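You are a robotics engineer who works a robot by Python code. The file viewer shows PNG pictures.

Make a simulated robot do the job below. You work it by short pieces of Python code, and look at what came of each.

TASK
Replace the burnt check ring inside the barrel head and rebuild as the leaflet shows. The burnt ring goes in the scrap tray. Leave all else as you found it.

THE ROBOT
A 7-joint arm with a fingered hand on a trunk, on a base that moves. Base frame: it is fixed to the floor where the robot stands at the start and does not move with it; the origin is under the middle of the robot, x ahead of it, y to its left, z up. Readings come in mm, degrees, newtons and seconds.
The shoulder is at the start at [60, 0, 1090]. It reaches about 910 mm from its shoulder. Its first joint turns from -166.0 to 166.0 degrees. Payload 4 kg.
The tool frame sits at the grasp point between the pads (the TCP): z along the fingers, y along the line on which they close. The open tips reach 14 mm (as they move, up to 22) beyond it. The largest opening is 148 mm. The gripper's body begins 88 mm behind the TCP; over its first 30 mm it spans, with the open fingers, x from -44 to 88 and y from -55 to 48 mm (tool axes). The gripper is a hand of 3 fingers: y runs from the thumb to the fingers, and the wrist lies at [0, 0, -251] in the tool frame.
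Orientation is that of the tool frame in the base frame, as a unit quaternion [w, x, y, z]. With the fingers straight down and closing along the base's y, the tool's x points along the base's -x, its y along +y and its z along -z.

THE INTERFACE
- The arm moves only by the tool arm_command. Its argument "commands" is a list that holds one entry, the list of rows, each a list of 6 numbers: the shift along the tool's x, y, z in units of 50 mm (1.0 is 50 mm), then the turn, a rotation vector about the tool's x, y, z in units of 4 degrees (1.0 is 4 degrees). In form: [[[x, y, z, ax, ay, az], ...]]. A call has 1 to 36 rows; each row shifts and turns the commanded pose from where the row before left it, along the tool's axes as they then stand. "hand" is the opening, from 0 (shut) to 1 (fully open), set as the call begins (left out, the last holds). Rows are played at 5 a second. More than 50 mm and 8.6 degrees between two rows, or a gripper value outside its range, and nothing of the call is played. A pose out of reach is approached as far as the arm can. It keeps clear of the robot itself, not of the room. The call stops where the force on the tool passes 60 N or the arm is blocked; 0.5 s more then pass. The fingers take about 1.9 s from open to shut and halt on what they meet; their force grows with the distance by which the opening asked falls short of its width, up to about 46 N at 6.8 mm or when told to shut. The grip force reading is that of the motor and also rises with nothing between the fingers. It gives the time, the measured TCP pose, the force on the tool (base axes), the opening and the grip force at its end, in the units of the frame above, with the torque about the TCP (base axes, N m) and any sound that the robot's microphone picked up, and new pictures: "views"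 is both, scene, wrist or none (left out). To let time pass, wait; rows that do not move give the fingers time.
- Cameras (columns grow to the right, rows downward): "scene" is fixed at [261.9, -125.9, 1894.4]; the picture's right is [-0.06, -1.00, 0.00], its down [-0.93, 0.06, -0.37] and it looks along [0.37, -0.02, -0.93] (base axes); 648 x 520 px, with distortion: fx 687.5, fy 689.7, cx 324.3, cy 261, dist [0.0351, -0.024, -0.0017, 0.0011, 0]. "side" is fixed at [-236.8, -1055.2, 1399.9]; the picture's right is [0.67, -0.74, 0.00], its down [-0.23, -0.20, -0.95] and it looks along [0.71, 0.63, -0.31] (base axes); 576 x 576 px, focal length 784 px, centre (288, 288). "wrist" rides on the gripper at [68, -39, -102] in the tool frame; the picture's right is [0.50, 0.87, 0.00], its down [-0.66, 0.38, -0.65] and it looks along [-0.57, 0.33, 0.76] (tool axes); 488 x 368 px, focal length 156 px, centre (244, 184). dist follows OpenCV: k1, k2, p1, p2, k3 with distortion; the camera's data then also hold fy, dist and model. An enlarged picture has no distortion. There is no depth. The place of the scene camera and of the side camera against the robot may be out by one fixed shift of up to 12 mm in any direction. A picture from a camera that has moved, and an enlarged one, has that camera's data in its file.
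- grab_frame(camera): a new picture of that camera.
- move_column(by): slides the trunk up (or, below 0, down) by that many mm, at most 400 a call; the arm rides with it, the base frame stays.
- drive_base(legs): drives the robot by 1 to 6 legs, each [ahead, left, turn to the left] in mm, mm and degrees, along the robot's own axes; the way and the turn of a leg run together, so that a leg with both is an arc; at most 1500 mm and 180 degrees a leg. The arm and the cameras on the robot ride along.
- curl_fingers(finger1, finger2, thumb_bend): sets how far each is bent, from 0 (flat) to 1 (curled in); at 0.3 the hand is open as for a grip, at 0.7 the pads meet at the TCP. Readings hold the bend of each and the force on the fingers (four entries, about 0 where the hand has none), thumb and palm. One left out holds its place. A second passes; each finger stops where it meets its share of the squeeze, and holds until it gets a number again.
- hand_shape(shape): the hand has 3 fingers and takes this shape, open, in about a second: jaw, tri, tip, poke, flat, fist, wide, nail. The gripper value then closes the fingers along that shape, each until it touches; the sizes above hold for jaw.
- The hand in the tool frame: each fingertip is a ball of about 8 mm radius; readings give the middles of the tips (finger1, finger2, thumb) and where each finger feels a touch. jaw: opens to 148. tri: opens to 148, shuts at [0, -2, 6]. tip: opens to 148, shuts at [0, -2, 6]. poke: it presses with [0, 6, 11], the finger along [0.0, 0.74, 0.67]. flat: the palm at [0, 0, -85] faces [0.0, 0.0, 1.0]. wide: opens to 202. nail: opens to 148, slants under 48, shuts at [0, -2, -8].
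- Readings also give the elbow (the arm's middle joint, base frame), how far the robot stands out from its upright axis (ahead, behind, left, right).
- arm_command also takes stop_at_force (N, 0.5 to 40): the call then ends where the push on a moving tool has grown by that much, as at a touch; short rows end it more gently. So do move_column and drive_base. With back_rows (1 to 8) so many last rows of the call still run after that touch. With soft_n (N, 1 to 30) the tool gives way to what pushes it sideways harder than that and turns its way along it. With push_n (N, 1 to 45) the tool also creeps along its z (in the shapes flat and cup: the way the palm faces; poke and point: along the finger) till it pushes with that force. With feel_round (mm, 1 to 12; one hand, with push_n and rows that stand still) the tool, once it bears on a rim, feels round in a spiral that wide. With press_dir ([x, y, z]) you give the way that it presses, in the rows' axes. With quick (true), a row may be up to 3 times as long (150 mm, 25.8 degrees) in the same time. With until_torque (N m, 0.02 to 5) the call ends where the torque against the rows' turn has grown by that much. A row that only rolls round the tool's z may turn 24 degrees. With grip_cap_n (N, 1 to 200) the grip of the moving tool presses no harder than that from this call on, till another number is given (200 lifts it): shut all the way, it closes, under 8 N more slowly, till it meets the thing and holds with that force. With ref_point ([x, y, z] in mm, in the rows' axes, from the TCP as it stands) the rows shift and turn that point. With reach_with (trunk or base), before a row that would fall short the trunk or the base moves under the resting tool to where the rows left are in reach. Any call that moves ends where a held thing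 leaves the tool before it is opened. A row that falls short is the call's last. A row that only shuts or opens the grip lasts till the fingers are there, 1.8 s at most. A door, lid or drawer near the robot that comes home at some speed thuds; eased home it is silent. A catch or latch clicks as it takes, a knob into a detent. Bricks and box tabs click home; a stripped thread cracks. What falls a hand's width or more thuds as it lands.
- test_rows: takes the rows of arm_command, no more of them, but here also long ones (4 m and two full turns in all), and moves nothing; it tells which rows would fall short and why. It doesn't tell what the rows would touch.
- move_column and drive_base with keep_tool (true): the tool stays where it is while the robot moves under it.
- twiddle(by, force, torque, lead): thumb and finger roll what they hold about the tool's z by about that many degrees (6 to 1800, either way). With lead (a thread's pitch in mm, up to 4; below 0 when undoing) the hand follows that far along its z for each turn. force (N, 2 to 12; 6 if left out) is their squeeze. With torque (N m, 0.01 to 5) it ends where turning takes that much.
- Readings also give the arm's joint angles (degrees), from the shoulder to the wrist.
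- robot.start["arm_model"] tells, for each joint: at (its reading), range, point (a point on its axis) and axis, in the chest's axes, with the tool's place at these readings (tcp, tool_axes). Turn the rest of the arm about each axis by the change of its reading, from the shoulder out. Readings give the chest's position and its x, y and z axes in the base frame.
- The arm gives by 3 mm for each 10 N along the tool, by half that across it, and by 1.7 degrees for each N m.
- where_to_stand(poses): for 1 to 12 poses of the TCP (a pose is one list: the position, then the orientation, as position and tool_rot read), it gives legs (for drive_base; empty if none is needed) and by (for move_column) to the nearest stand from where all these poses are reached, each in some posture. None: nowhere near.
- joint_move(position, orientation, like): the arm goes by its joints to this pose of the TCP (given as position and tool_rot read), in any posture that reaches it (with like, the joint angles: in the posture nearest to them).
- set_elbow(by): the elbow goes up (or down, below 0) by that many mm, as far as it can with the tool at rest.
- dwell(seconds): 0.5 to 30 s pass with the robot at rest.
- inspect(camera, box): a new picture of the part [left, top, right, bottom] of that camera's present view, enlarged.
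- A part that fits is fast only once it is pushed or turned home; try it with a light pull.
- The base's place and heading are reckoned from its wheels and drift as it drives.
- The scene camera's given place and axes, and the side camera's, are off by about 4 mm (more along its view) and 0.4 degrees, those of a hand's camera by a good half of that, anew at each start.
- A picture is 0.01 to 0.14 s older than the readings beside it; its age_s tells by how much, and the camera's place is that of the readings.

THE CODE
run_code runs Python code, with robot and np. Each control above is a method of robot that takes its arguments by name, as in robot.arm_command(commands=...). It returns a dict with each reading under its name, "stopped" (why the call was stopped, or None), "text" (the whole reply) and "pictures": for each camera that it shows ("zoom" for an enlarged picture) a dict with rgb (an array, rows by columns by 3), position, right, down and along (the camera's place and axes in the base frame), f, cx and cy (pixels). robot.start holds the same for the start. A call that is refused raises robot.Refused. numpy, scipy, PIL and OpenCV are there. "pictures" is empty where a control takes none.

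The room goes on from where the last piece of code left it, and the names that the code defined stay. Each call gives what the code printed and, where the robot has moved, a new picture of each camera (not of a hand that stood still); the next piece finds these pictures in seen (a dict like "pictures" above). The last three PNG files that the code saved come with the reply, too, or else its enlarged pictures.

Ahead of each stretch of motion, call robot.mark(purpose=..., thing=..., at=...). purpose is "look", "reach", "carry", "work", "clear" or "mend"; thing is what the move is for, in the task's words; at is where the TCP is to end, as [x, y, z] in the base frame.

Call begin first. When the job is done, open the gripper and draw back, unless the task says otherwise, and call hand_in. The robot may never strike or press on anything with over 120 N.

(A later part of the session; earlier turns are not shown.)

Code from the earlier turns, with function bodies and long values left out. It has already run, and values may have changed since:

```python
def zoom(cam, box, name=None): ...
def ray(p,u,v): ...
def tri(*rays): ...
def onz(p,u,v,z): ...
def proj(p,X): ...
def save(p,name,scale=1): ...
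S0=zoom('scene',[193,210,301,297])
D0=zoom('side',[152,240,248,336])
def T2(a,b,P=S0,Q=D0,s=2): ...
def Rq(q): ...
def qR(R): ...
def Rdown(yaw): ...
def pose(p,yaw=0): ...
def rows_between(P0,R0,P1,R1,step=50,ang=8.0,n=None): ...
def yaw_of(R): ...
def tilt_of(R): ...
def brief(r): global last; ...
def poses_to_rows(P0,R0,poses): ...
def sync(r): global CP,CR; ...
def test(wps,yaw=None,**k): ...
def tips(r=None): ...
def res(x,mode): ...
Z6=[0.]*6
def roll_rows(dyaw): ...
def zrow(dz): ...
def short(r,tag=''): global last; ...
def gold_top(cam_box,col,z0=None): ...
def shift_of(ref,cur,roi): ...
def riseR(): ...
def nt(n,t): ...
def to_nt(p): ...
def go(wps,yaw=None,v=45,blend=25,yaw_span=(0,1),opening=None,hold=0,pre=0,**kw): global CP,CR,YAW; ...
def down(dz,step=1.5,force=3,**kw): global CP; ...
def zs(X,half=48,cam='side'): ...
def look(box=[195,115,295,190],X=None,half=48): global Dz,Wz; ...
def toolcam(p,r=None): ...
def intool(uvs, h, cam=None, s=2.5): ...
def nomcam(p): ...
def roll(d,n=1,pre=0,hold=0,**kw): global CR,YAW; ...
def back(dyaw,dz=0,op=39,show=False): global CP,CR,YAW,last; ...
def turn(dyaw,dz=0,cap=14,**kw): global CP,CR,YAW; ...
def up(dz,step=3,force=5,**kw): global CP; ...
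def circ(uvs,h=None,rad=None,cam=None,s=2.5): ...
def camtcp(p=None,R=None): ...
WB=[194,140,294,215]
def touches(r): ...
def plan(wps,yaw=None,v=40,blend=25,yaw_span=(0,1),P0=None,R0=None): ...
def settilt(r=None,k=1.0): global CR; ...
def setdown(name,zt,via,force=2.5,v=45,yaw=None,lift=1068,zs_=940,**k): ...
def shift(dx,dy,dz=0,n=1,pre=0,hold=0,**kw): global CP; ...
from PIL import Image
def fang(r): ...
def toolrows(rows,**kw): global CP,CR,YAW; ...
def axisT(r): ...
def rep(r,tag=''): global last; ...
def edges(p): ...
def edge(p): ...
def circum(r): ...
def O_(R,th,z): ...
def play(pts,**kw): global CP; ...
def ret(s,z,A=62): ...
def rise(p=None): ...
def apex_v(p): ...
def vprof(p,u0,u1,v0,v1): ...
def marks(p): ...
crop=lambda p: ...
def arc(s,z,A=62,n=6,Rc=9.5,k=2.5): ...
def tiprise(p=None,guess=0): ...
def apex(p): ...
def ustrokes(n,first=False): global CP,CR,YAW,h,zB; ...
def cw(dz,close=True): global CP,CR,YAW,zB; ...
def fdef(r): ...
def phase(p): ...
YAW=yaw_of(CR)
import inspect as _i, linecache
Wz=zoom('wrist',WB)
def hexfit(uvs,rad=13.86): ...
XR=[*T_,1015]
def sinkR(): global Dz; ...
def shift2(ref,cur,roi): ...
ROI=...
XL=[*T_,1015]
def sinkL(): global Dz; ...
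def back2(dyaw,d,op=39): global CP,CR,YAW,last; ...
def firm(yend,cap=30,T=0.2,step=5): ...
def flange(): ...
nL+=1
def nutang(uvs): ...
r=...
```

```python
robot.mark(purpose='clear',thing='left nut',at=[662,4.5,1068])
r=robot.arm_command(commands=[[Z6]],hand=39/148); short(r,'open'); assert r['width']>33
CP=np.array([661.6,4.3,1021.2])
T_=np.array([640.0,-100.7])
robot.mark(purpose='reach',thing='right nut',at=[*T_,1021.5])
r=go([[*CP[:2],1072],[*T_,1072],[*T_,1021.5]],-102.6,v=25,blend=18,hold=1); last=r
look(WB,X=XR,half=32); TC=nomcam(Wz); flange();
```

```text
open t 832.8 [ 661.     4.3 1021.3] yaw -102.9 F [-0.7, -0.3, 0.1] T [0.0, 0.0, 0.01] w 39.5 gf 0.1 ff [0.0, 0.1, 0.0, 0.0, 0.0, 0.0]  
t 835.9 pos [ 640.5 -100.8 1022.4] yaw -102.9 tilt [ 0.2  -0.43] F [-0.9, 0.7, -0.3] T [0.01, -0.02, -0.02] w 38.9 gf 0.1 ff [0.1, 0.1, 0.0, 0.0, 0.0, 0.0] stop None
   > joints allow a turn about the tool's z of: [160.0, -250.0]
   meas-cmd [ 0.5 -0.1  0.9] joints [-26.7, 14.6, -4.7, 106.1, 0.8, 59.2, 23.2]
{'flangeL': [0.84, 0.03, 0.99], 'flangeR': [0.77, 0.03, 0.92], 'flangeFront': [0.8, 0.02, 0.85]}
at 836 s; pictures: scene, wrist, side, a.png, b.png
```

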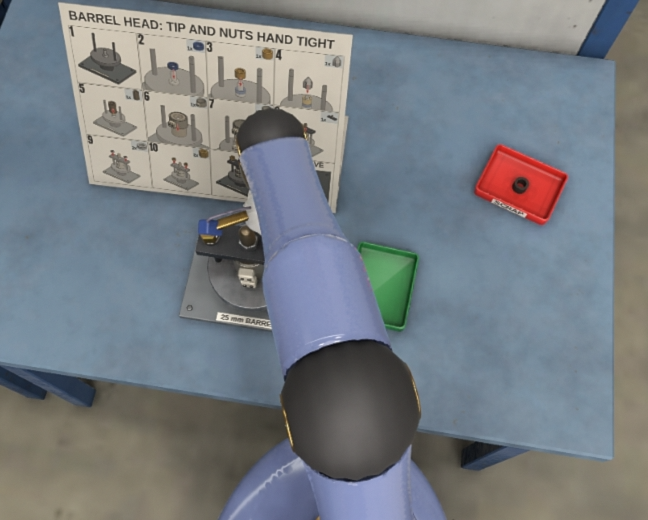

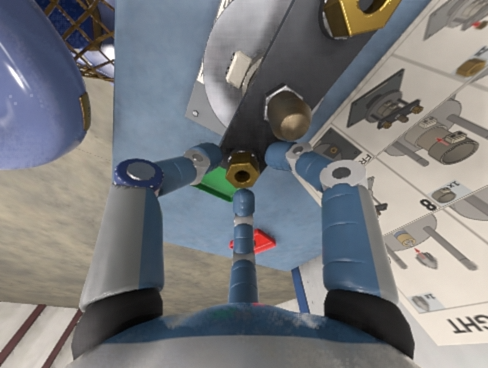

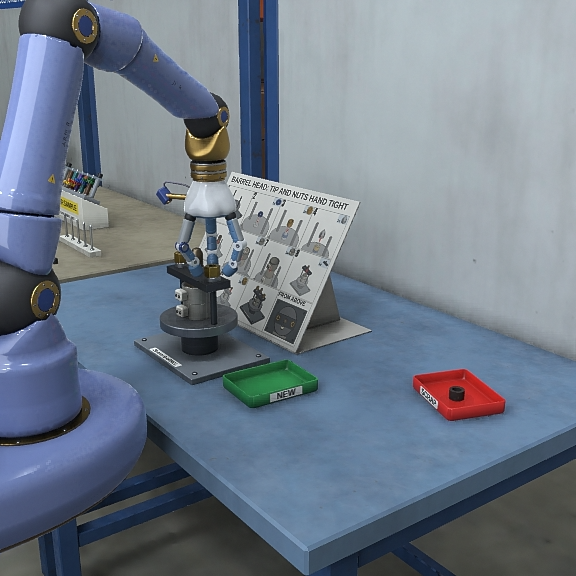

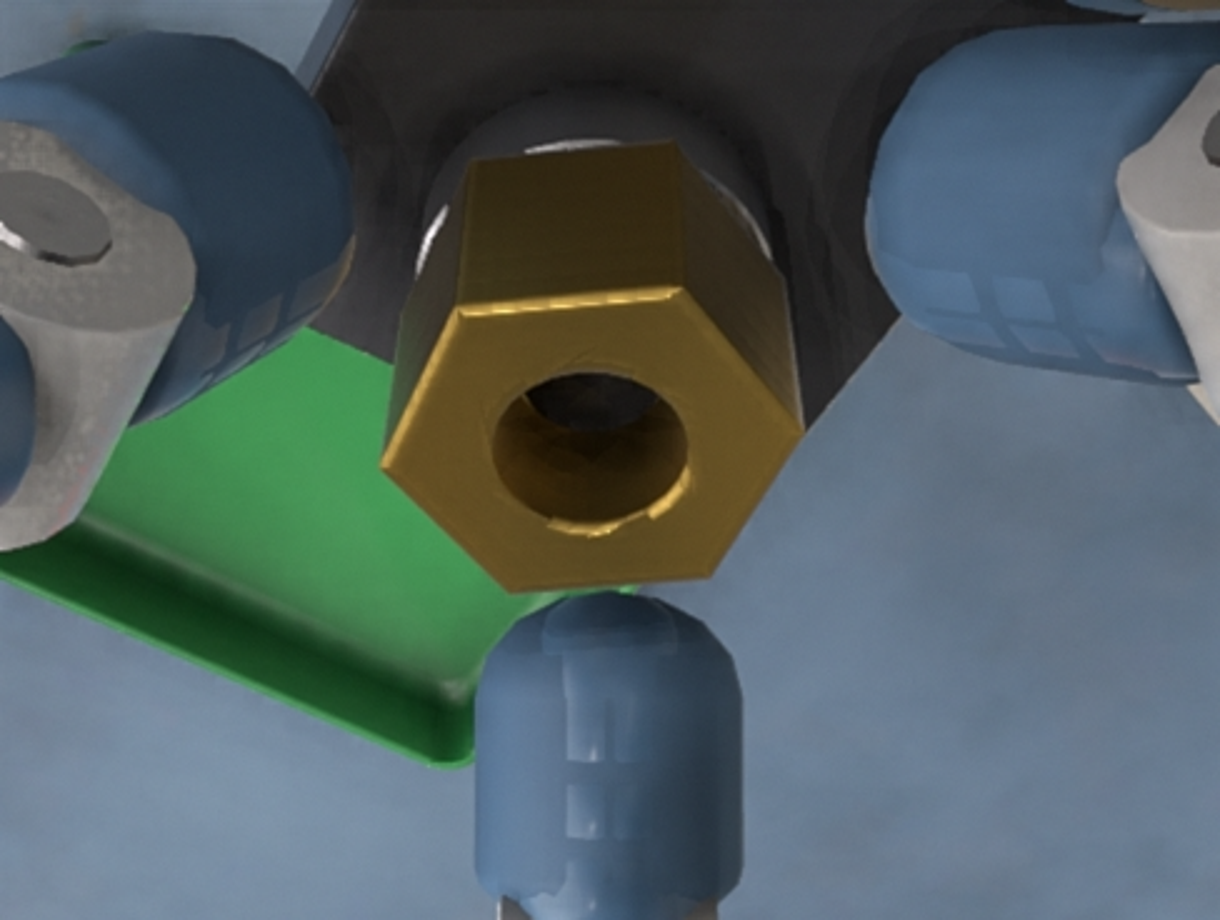

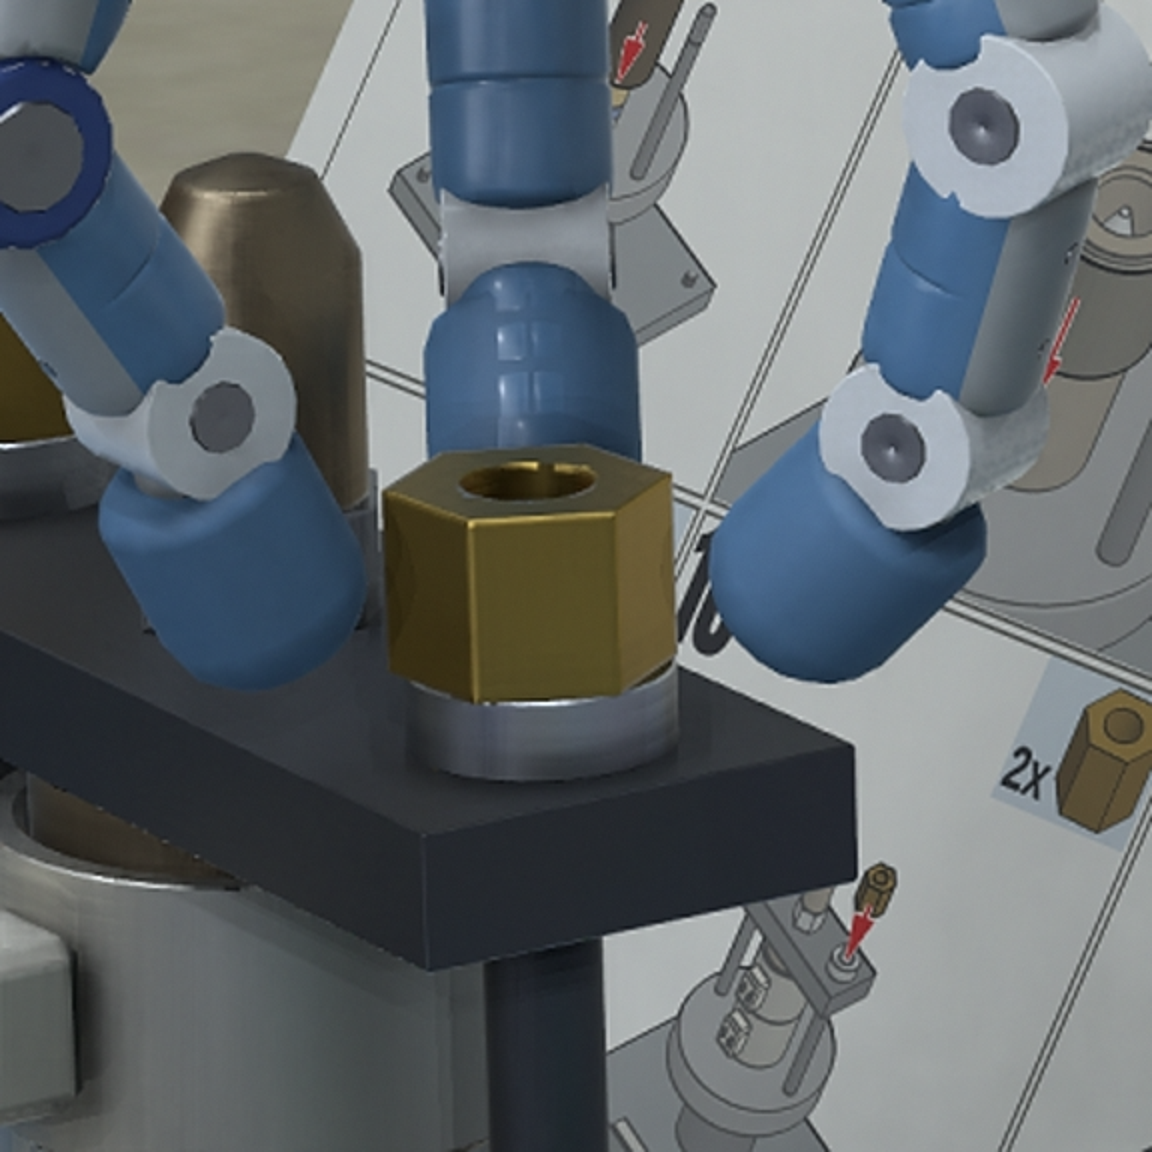

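```python
print('nut at',nutang([(458,308),(684,286),(806,432),(711,578),(508,593),(380,467)]))
robot.mark(purpose='work',thing='right nut',at=[639.3,-101,1021])
r=shift(-0.9,-0.3,-0.7,n=1,hold=2,hand=0.05,grip_cap_n=30); short(r,'grip')
r=roll(-45,15,hold=2,until_torque=0.2); print(r['fingertips'],YAW)
look(WB,X=XR,half=32); TC=nomcam(Wz); flange();
```

```text
tool xy [ 0.6  -1.68] h 3.94 base offset [-1.51  0.96] rms 0.07
corner az 23.2 hand should turn by 5.8
nut at -96.76245488254924
t 837.5 pos [ 638.6 -101.  1021. ] yaw -102.8 tilt [ 0.2  -0.43] F [-0.9, -0.3, -0.1] T [0.03, -0.03, 0.07] w 21.4 gf 29.7 ff [27.0, 27.2, 0.1, 0.1, 28.0, 0.1] stop None
   > mean force: [-0.49, -0.63, 0.25]
   > touch: [[9.7, 5.7, 5.3], [-11.2, 5.7, 4.6], [0.3, -11.7, 4.8]]
   > joints allow a turn about the tool's z of: [160.0, -200.0]
grip t 837.5 [ 638.6 -101.  1021. ] yaw -102.8 F [-0.9, -0.3, -0.1] T [0.03, -0.03, 0.07] w 21.4 gf 29.7 ff [27.0, 27.2, 0.1, 0.1, 28.0, 0.1]  
roll t 839.0 [ 639.1 -100.6 1019.9] yaw -111.9 F [-0.5, -2.6, 0.2] T [0.04, -0.02, 0.21] w 21.9 gf 30.6 ff [30.5, 25.5, 0.1, 0.0, 30.6, 0.0] stopped in row 4: the torque grew by the amount asked; the commanded pose is now the measured one 
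[[15.4, 6.7, 4.9], [-12.7, 10.1, 5.4], [-0.7, -17.1, 4.8]] -111.85730266850031
{'flangeL': [0.83, 0.08, 0.99], 'flangeR': [0.75, 0.05, 0.92], 'flangeFront': [0.77, 0.05, 0.87]}
at 839 s; pictures: scene, wrist, side, a.png, b.png
```

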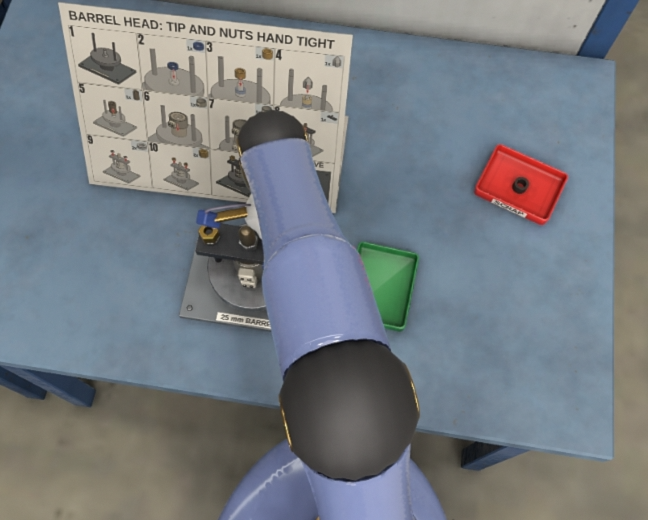

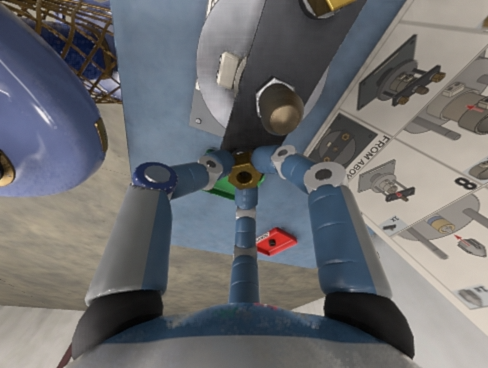

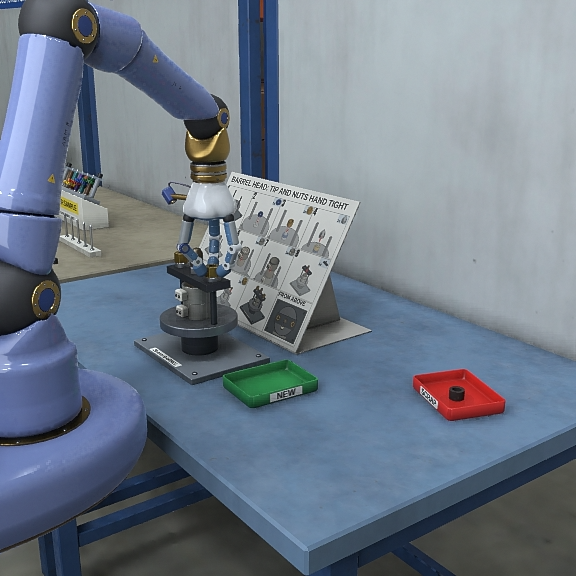

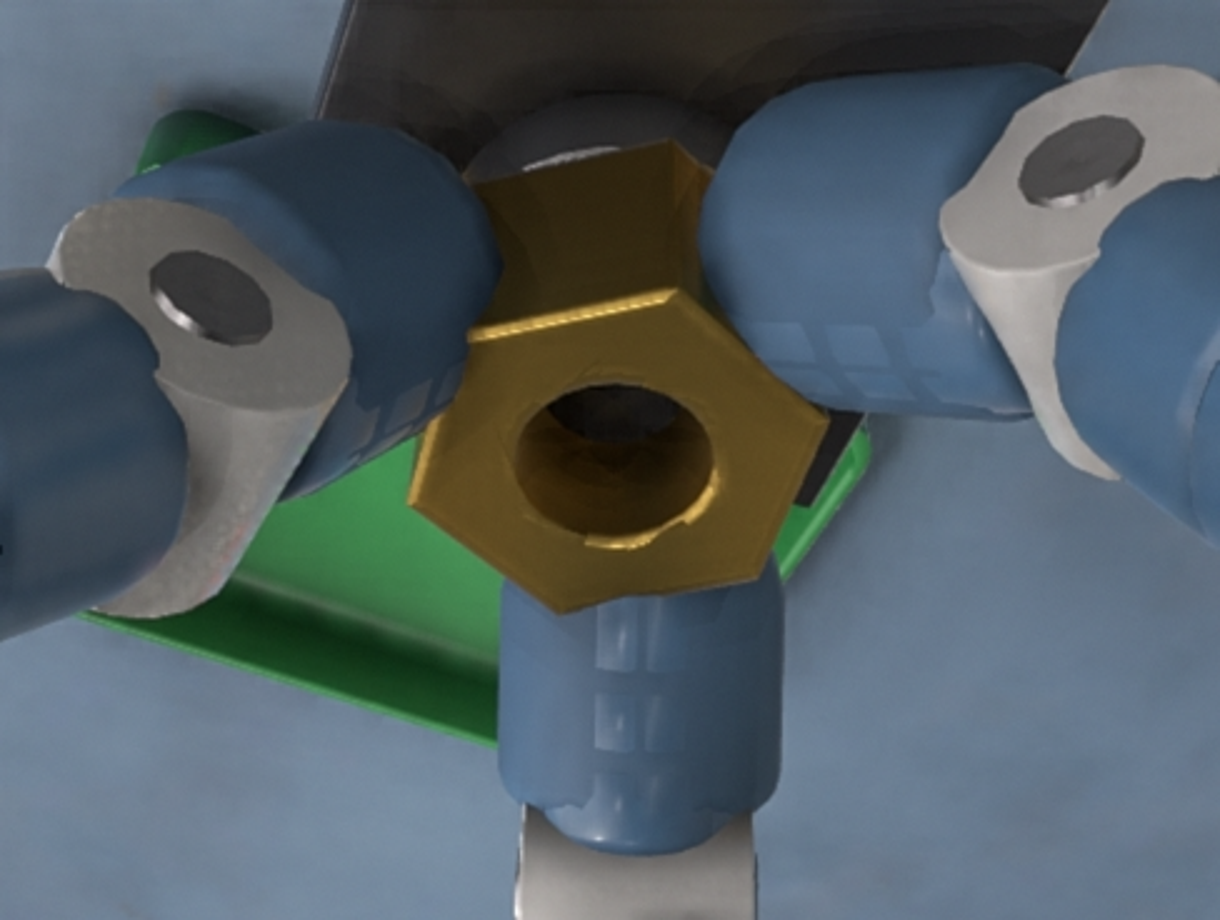

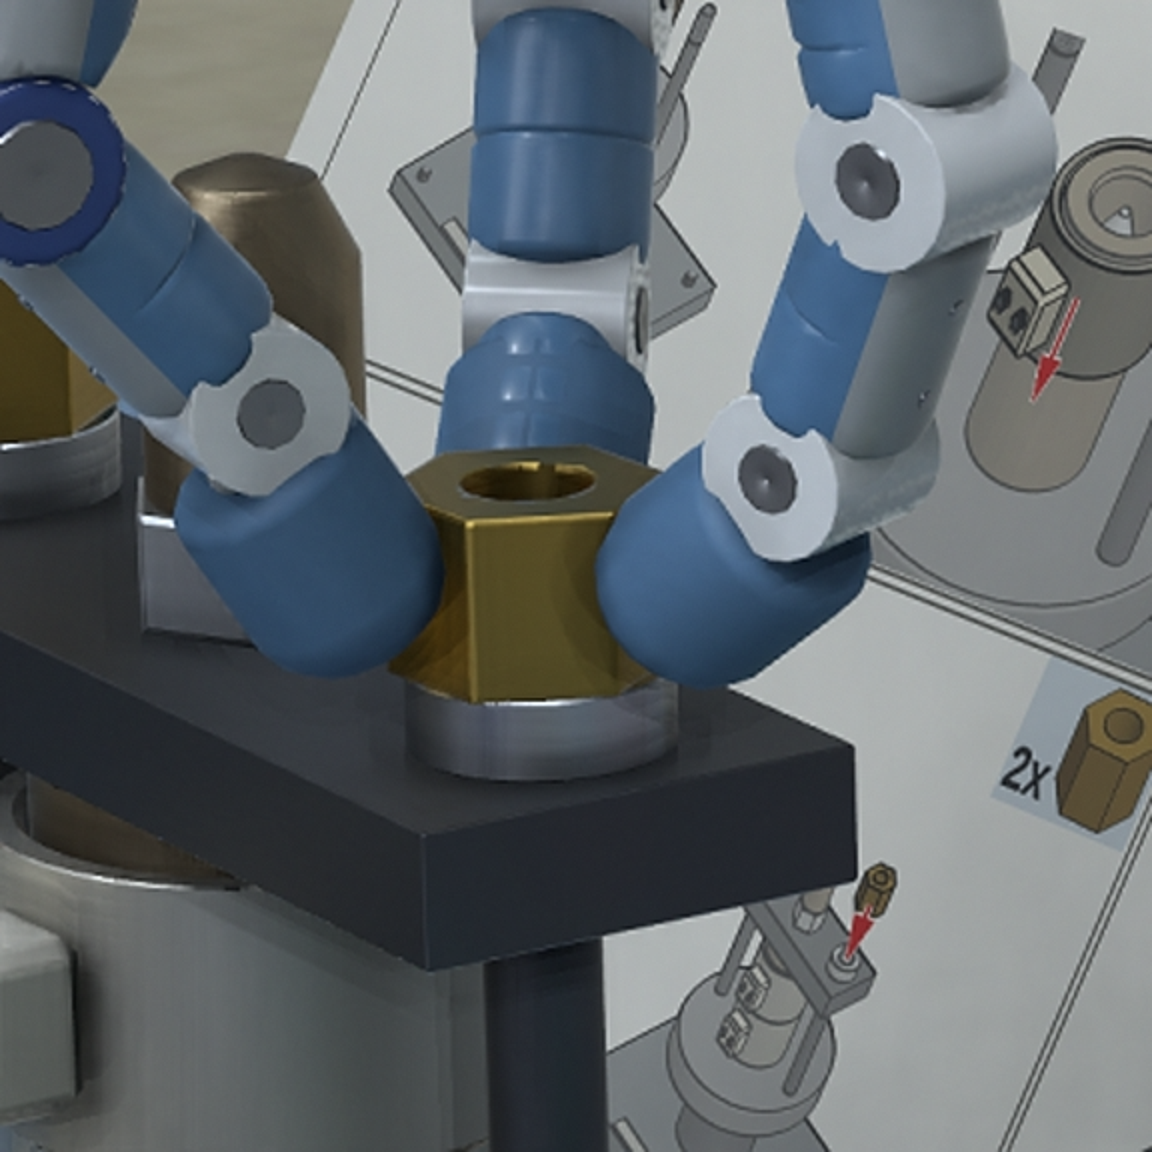

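```python
print('nut at',nutang([(468,331),(677,288),(829,419),(757,580),(563,615),(407,503)]))
r=roll(-3,2,hold=2); print(r['fingertips'],YAW)
if r['torque'][2]<0.3 and r['width']>19:
    r=roll(-3,2,hold=2); print(r['fingertips'],YAW)
look(WB,X=XR,half=32); TC=nomcam(Wz); flange();
```

```text
tool xy [ 1.6  -0.45] h 5.66 base offset [0.18 1.65] rms 0.11
corner az 22.0 hand should turn by 13.8
nut at -98.02634841985646
roll t 839.9 [ 639.1 -100.5 1019.9] yaw -114.7 F [0.7, -3.7, -0.8] T [0.04, -0.02, 0.35] w 21.9 gf 30.0 ff [29.9, 27.4, 0.0, 0.1, 30.7, 0.0]  
[[15.8, 7.3, 5.1], [-12.7, 10.1, 5.4], [-0.7, -17.1, 4.8]] -114.85730266850031
{'flangeL': [0.83, 0.08, 0.99], 'flangeR': [0.74, 0.07, 0.91], 'flangeFront': [0.72, 0.05, 0.86]}
at 840 s; pictures: scene, wrist, side, a.png, b.png
```

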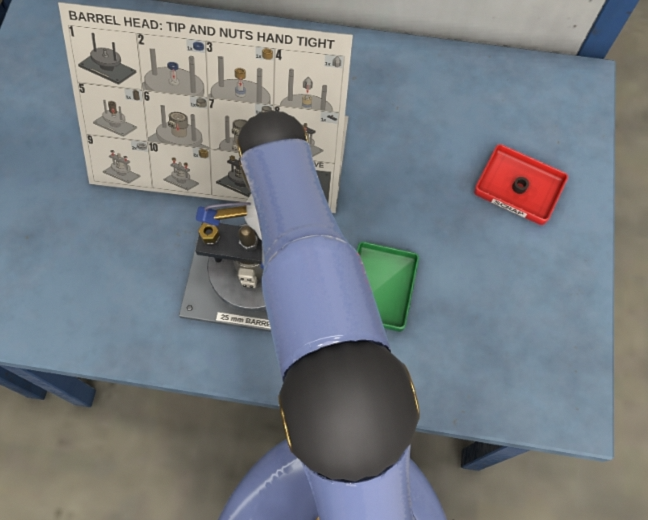

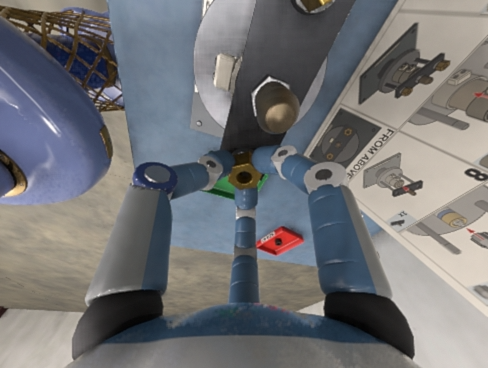

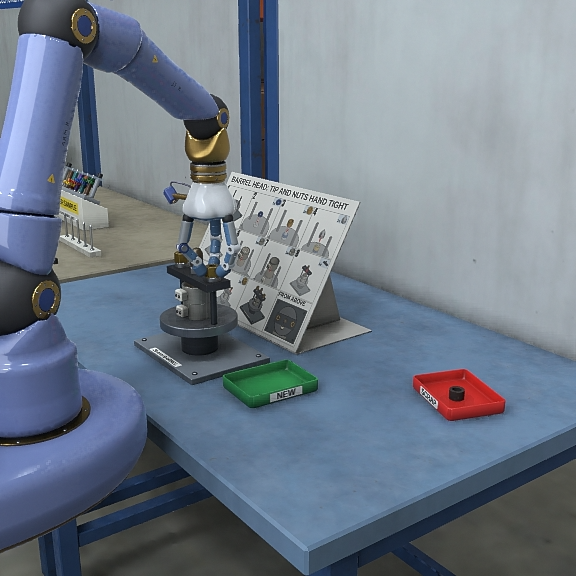

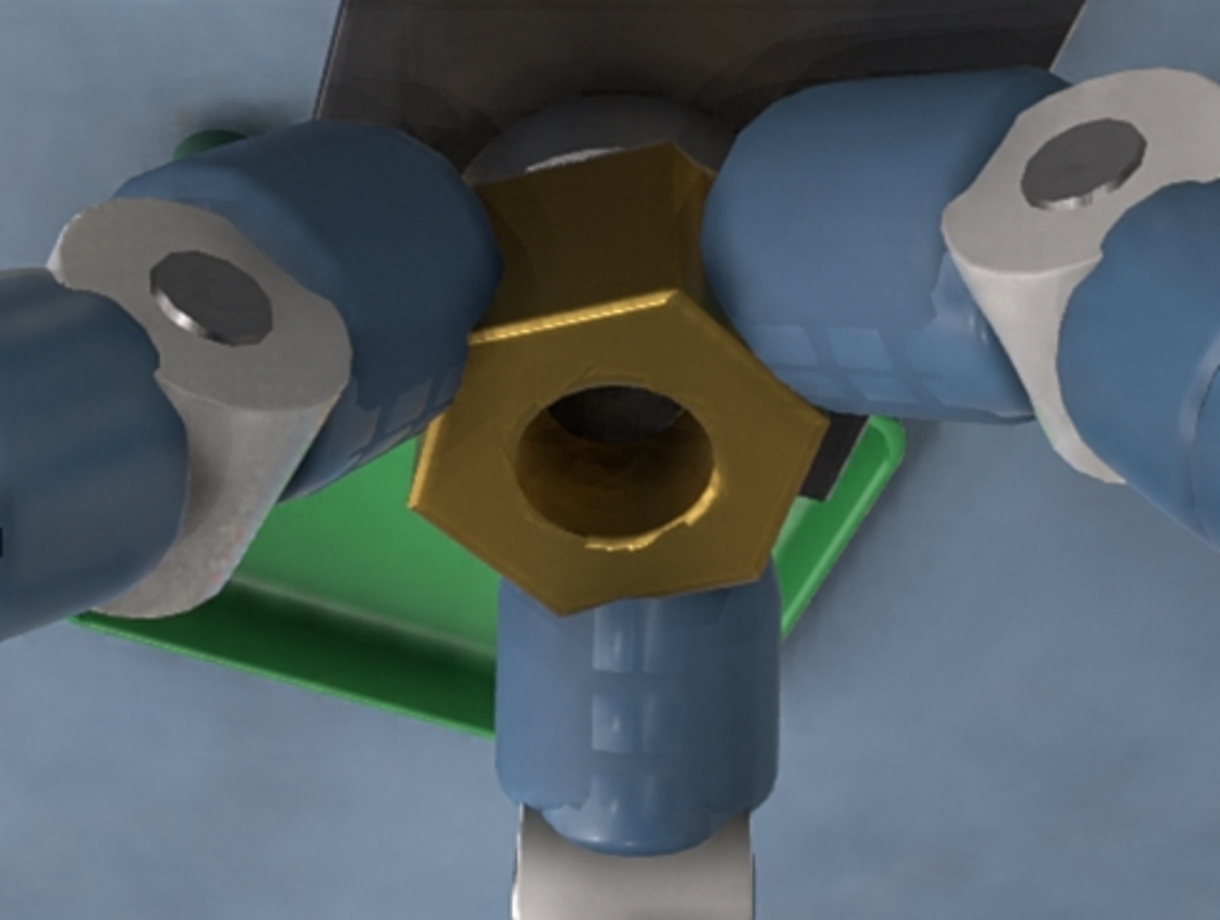

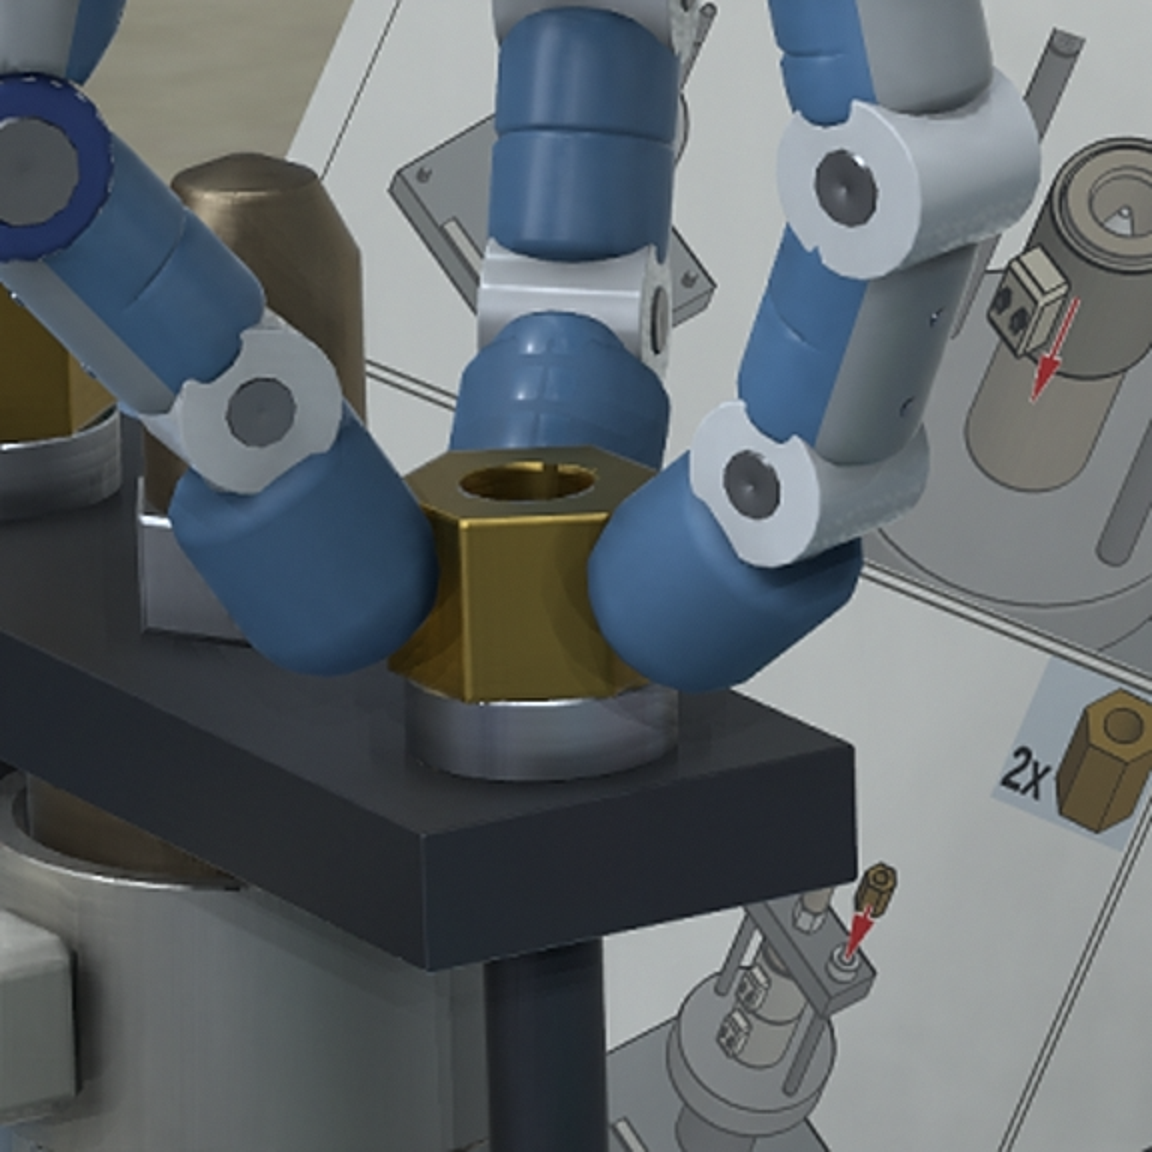

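```python
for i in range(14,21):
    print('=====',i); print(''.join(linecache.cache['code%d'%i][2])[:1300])
D9=zoom('side',[152,240,248,336])
def crop(im,b,s=10): return np.array(Image.fromarray(im[b[1]:b[3],b[0]:b[2]]).resize(((b[2]-b[0])*s,(b[3]-b[1])*s),Image.BICUBIC))
A=np.hstack([crop(D0['rgb'],(320,135,400,175)),crop(D9['rgb'],(320,135,400,175))])
Bq=np.hstack([crop(D0['rgb'],(138,55,218,95)),crop(D9['rgb'],(138,55,218,95))])
Image.fromarray(np.vstack([A,Bq])).save('c.png')
```

```text
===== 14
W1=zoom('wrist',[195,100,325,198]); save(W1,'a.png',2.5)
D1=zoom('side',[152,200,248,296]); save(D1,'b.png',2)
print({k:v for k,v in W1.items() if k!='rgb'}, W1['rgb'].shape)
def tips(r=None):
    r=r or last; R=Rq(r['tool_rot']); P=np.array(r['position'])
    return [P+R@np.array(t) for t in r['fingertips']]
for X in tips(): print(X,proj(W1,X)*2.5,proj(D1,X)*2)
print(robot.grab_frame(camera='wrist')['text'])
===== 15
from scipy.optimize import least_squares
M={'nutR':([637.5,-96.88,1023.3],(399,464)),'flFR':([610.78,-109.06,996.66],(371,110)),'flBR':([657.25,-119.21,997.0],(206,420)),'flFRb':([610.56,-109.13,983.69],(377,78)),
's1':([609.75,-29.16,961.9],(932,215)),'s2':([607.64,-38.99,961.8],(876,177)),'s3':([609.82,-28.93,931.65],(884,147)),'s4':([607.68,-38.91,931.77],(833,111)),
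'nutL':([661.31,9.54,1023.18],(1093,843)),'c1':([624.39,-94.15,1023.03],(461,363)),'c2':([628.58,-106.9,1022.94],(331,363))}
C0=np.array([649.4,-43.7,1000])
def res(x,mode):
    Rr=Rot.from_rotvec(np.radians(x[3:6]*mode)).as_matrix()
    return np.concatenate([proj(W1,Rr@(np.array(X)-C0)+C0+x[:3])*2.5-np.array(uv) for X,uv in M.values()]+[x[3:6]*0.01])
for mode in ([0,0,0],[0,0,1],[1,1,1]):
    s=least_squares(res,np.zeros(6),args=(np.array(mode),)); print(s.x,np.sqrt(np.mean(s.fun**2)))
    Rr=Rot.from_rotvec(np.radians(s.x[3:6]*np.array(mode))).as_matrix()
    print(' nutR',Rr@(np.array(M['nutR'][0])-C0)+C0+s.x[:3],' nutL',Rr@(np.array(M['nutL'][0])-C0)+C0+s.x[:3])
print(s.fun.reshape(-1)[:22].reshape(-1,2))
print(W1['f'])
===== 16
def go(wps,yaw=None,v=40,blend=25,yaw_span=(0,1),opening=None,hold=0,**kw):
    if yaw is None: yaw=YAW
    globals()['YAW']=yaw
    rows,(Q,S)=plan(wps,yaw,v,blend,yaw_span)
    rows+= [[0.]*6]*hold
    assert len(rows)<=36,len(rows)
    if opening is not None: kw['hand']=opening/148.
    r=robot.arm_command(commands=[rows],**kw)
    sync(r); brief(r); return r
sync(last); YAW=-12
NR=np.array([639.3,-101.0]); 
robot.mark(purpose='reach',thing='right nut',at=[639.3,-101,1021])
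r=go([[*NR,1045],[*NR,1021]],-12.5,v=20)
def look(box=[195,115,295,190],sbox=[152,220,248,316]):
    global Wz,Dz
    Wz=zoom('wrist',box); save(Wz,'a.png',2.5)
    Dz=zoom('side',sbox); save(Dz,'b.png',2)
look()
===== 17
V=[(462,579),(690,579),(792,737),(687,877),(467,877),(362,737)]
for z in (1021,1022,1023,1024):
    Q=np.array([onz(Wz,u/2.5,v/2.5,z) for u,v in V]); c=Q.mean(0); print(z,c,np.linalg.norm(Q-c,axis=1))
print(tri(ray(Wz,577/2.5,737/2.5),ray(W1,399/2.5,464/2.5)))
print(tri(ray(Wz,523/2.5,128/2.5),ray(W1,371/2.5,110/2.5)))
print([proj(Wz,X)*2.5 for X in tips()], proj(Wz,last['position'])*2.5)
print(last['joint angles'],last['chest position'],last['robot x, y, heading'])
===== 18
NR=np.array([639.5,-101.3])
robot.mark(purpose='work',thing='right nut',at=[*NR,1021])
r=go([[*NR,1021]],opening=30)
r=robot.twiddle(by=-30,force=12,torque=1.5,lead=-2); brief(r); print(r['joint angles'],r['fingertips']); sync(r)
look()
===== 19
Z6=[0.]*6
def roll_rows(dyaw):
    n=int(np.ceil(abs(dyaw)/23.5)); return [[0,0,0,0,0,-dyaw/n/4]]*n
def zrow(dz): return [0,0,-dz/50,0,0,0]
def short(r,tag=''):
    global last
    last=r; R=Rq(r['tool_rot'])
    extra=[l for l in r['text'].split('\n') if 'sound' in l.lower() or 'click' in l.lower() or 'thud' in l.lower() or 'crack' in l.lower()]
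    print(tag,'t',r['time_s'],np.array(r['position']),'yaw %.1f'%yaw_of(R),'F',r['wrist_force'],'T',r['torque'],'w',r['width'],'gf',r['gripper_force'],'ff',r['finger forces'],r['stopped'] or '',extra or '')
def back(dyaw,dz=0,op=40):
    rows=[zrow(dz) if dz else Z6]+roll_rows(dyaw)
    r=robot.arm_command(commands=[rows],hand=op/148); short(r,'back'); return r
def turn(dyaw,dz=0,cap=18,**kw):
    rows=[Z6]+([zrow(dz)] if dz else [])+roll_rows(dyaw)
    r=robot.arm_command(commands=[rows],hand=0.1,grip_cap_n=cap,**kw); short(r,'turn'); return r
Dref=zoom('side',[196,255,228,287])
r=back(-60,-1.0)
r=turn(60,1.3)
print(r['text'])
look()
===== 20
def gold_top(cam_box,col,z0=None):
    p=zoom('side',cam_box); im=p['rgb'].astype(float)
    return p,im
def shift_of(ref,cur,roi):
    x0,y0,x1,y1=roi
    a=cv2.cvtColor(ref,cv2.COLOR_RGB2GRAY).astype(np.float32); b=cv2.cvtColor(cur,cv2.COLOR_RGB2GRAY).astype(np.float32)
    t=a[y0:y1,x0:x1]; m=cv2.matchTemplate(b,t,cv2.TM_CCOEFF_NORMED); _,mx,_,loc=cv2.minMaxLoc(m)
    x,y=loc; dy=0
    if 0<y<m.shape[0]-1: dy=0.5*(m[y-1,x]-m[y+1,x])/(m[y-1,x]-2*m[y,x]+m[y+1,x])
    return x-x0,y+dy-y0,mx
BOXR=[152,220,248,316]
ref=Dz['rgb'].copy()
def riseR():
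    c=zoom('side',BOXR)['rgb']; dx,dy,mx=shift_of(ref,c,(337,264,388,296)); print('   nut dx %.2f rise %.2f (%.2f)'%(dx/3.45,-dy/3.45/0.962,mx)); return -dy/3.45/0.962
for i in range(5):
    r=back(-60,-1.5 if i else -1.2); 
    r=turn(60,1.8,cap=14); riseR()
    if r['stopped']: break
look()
at 840 s; pictures: c.png
```

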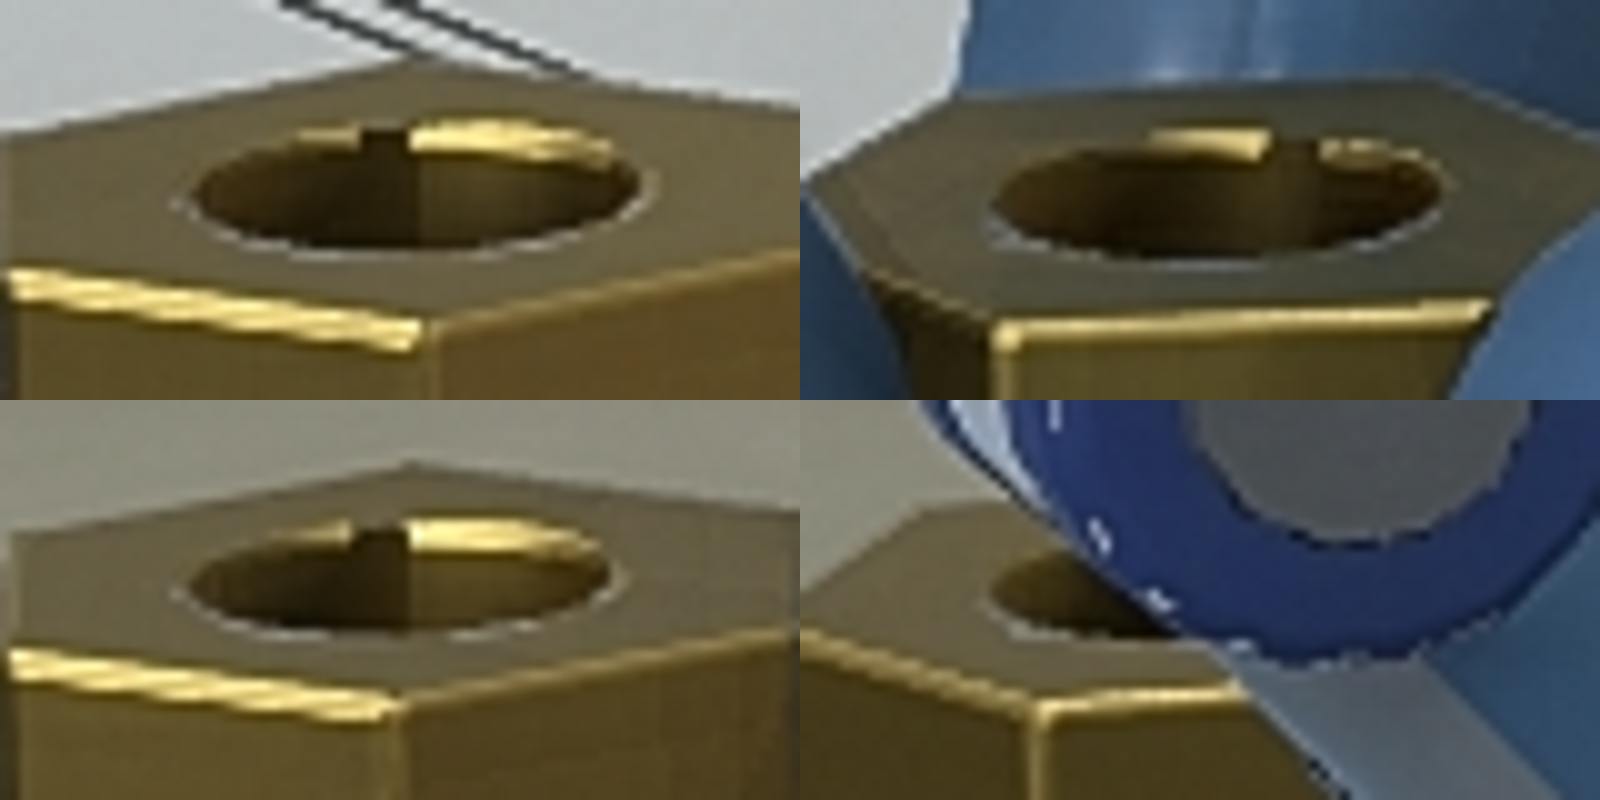

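```python
robot.mark(purpose='clear',thing='barrel head',at=[560,-260,1130])
r=robot.arm_command(commands=[[Z6]],hand=41/148); short(r,'open'); assert r['width']>33
CP=np.array([639.2,-100.8,1020.3])
r=go([[*CP[:2],1080]],v=18)
assert not r['stopped']
r=go([[625,-130,1110],[560,-260,1130]],v=40,opening=148); last=r
D9=zoom('side',[152,240,248,336]); Image.fromarray(np.hstack([D0['rgb'],D9['rgb']])).resize((1728,864),Image.BICUBIC).save('a.png')
S9=zoom('scene',[193,210,301,297]); Image.fromarray(np.hstack([S0['rgb'],S9['rgb']])).resize((1944,780),Image.BICUBIC).save('b.png')
for k,v in ROI.items(): print(k,shift2(D0['rgb'],D9['rgb'],v))
Image.fromarray(np.vstack([np.hstack([robot.start['pictures']['scene']['rgb'],robot.grab_frame(camera='scene')['pictures']['scene']['rgb']])])).save('c.png')
```

```text
open t 841.7 [ 639.9 -102.4 1019. ] yaw -115.1 F [0.5, 0.1, 0.3] T [-0.01, 0.02, -0.01] w 43.7 gf 0.1 ff [0.0, 0.0, 0.1, 0.0, 0.1, 0.1]  
t 843.2 pos [ 638.7 -100.3 1078.5] yaw -115.1 tilt [ 0.18 -0.29] F [-0.4, 0.1, 0.3] T [-0.02, 0.0, 0.0] w 43.7 gf 0.1 ff [0.0, 0.1, 0.1, 0.1, 0.1, 0.0] stop None
   > joints allow a turn about the tool's z of: [140.0, -210.0]
   meas-cmd [-0.5  0.5 -1.5] joints [-28.0, 11.4, -6.1, 100.2, 0.8, 68.5, 35.4]
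t 845.5 pos [ 560.2 -259.5 1131.5] yaw -115.1 tilt [ 0.18 -0.29] F [-0.5, 0.4, 0.3] T [0.0, -0.01, 0.03] w 147.3 gf 0.1 ff [0.1, 0.0, 0.0, 0.1, 0.1, 0.1] stop None
   > joints allow a turn about the tool's z of: [160.0, -180.0]
   meas-cmd [0.2 0.5 1.5] joints [-15.1, -3.6, -16.1, 108.2, -1.4, 75.1, 13.0]
flangeL [0.84 0.03 0.99]
flangeR [0.76 0.04 0.92]
flangeFront [0.73 0.05 0.89]
band1 [ 0.67 -0.    0.95]
band2 [ 1.51 -0.02  0.94]
base [-0.    0.01  0.99]
washL [0.52 0.27 0.79]
nozzle [0.81 0.05 0.94]
at 846 s; pictures: scene, wrist, side, a.png, b.png, c.png
```

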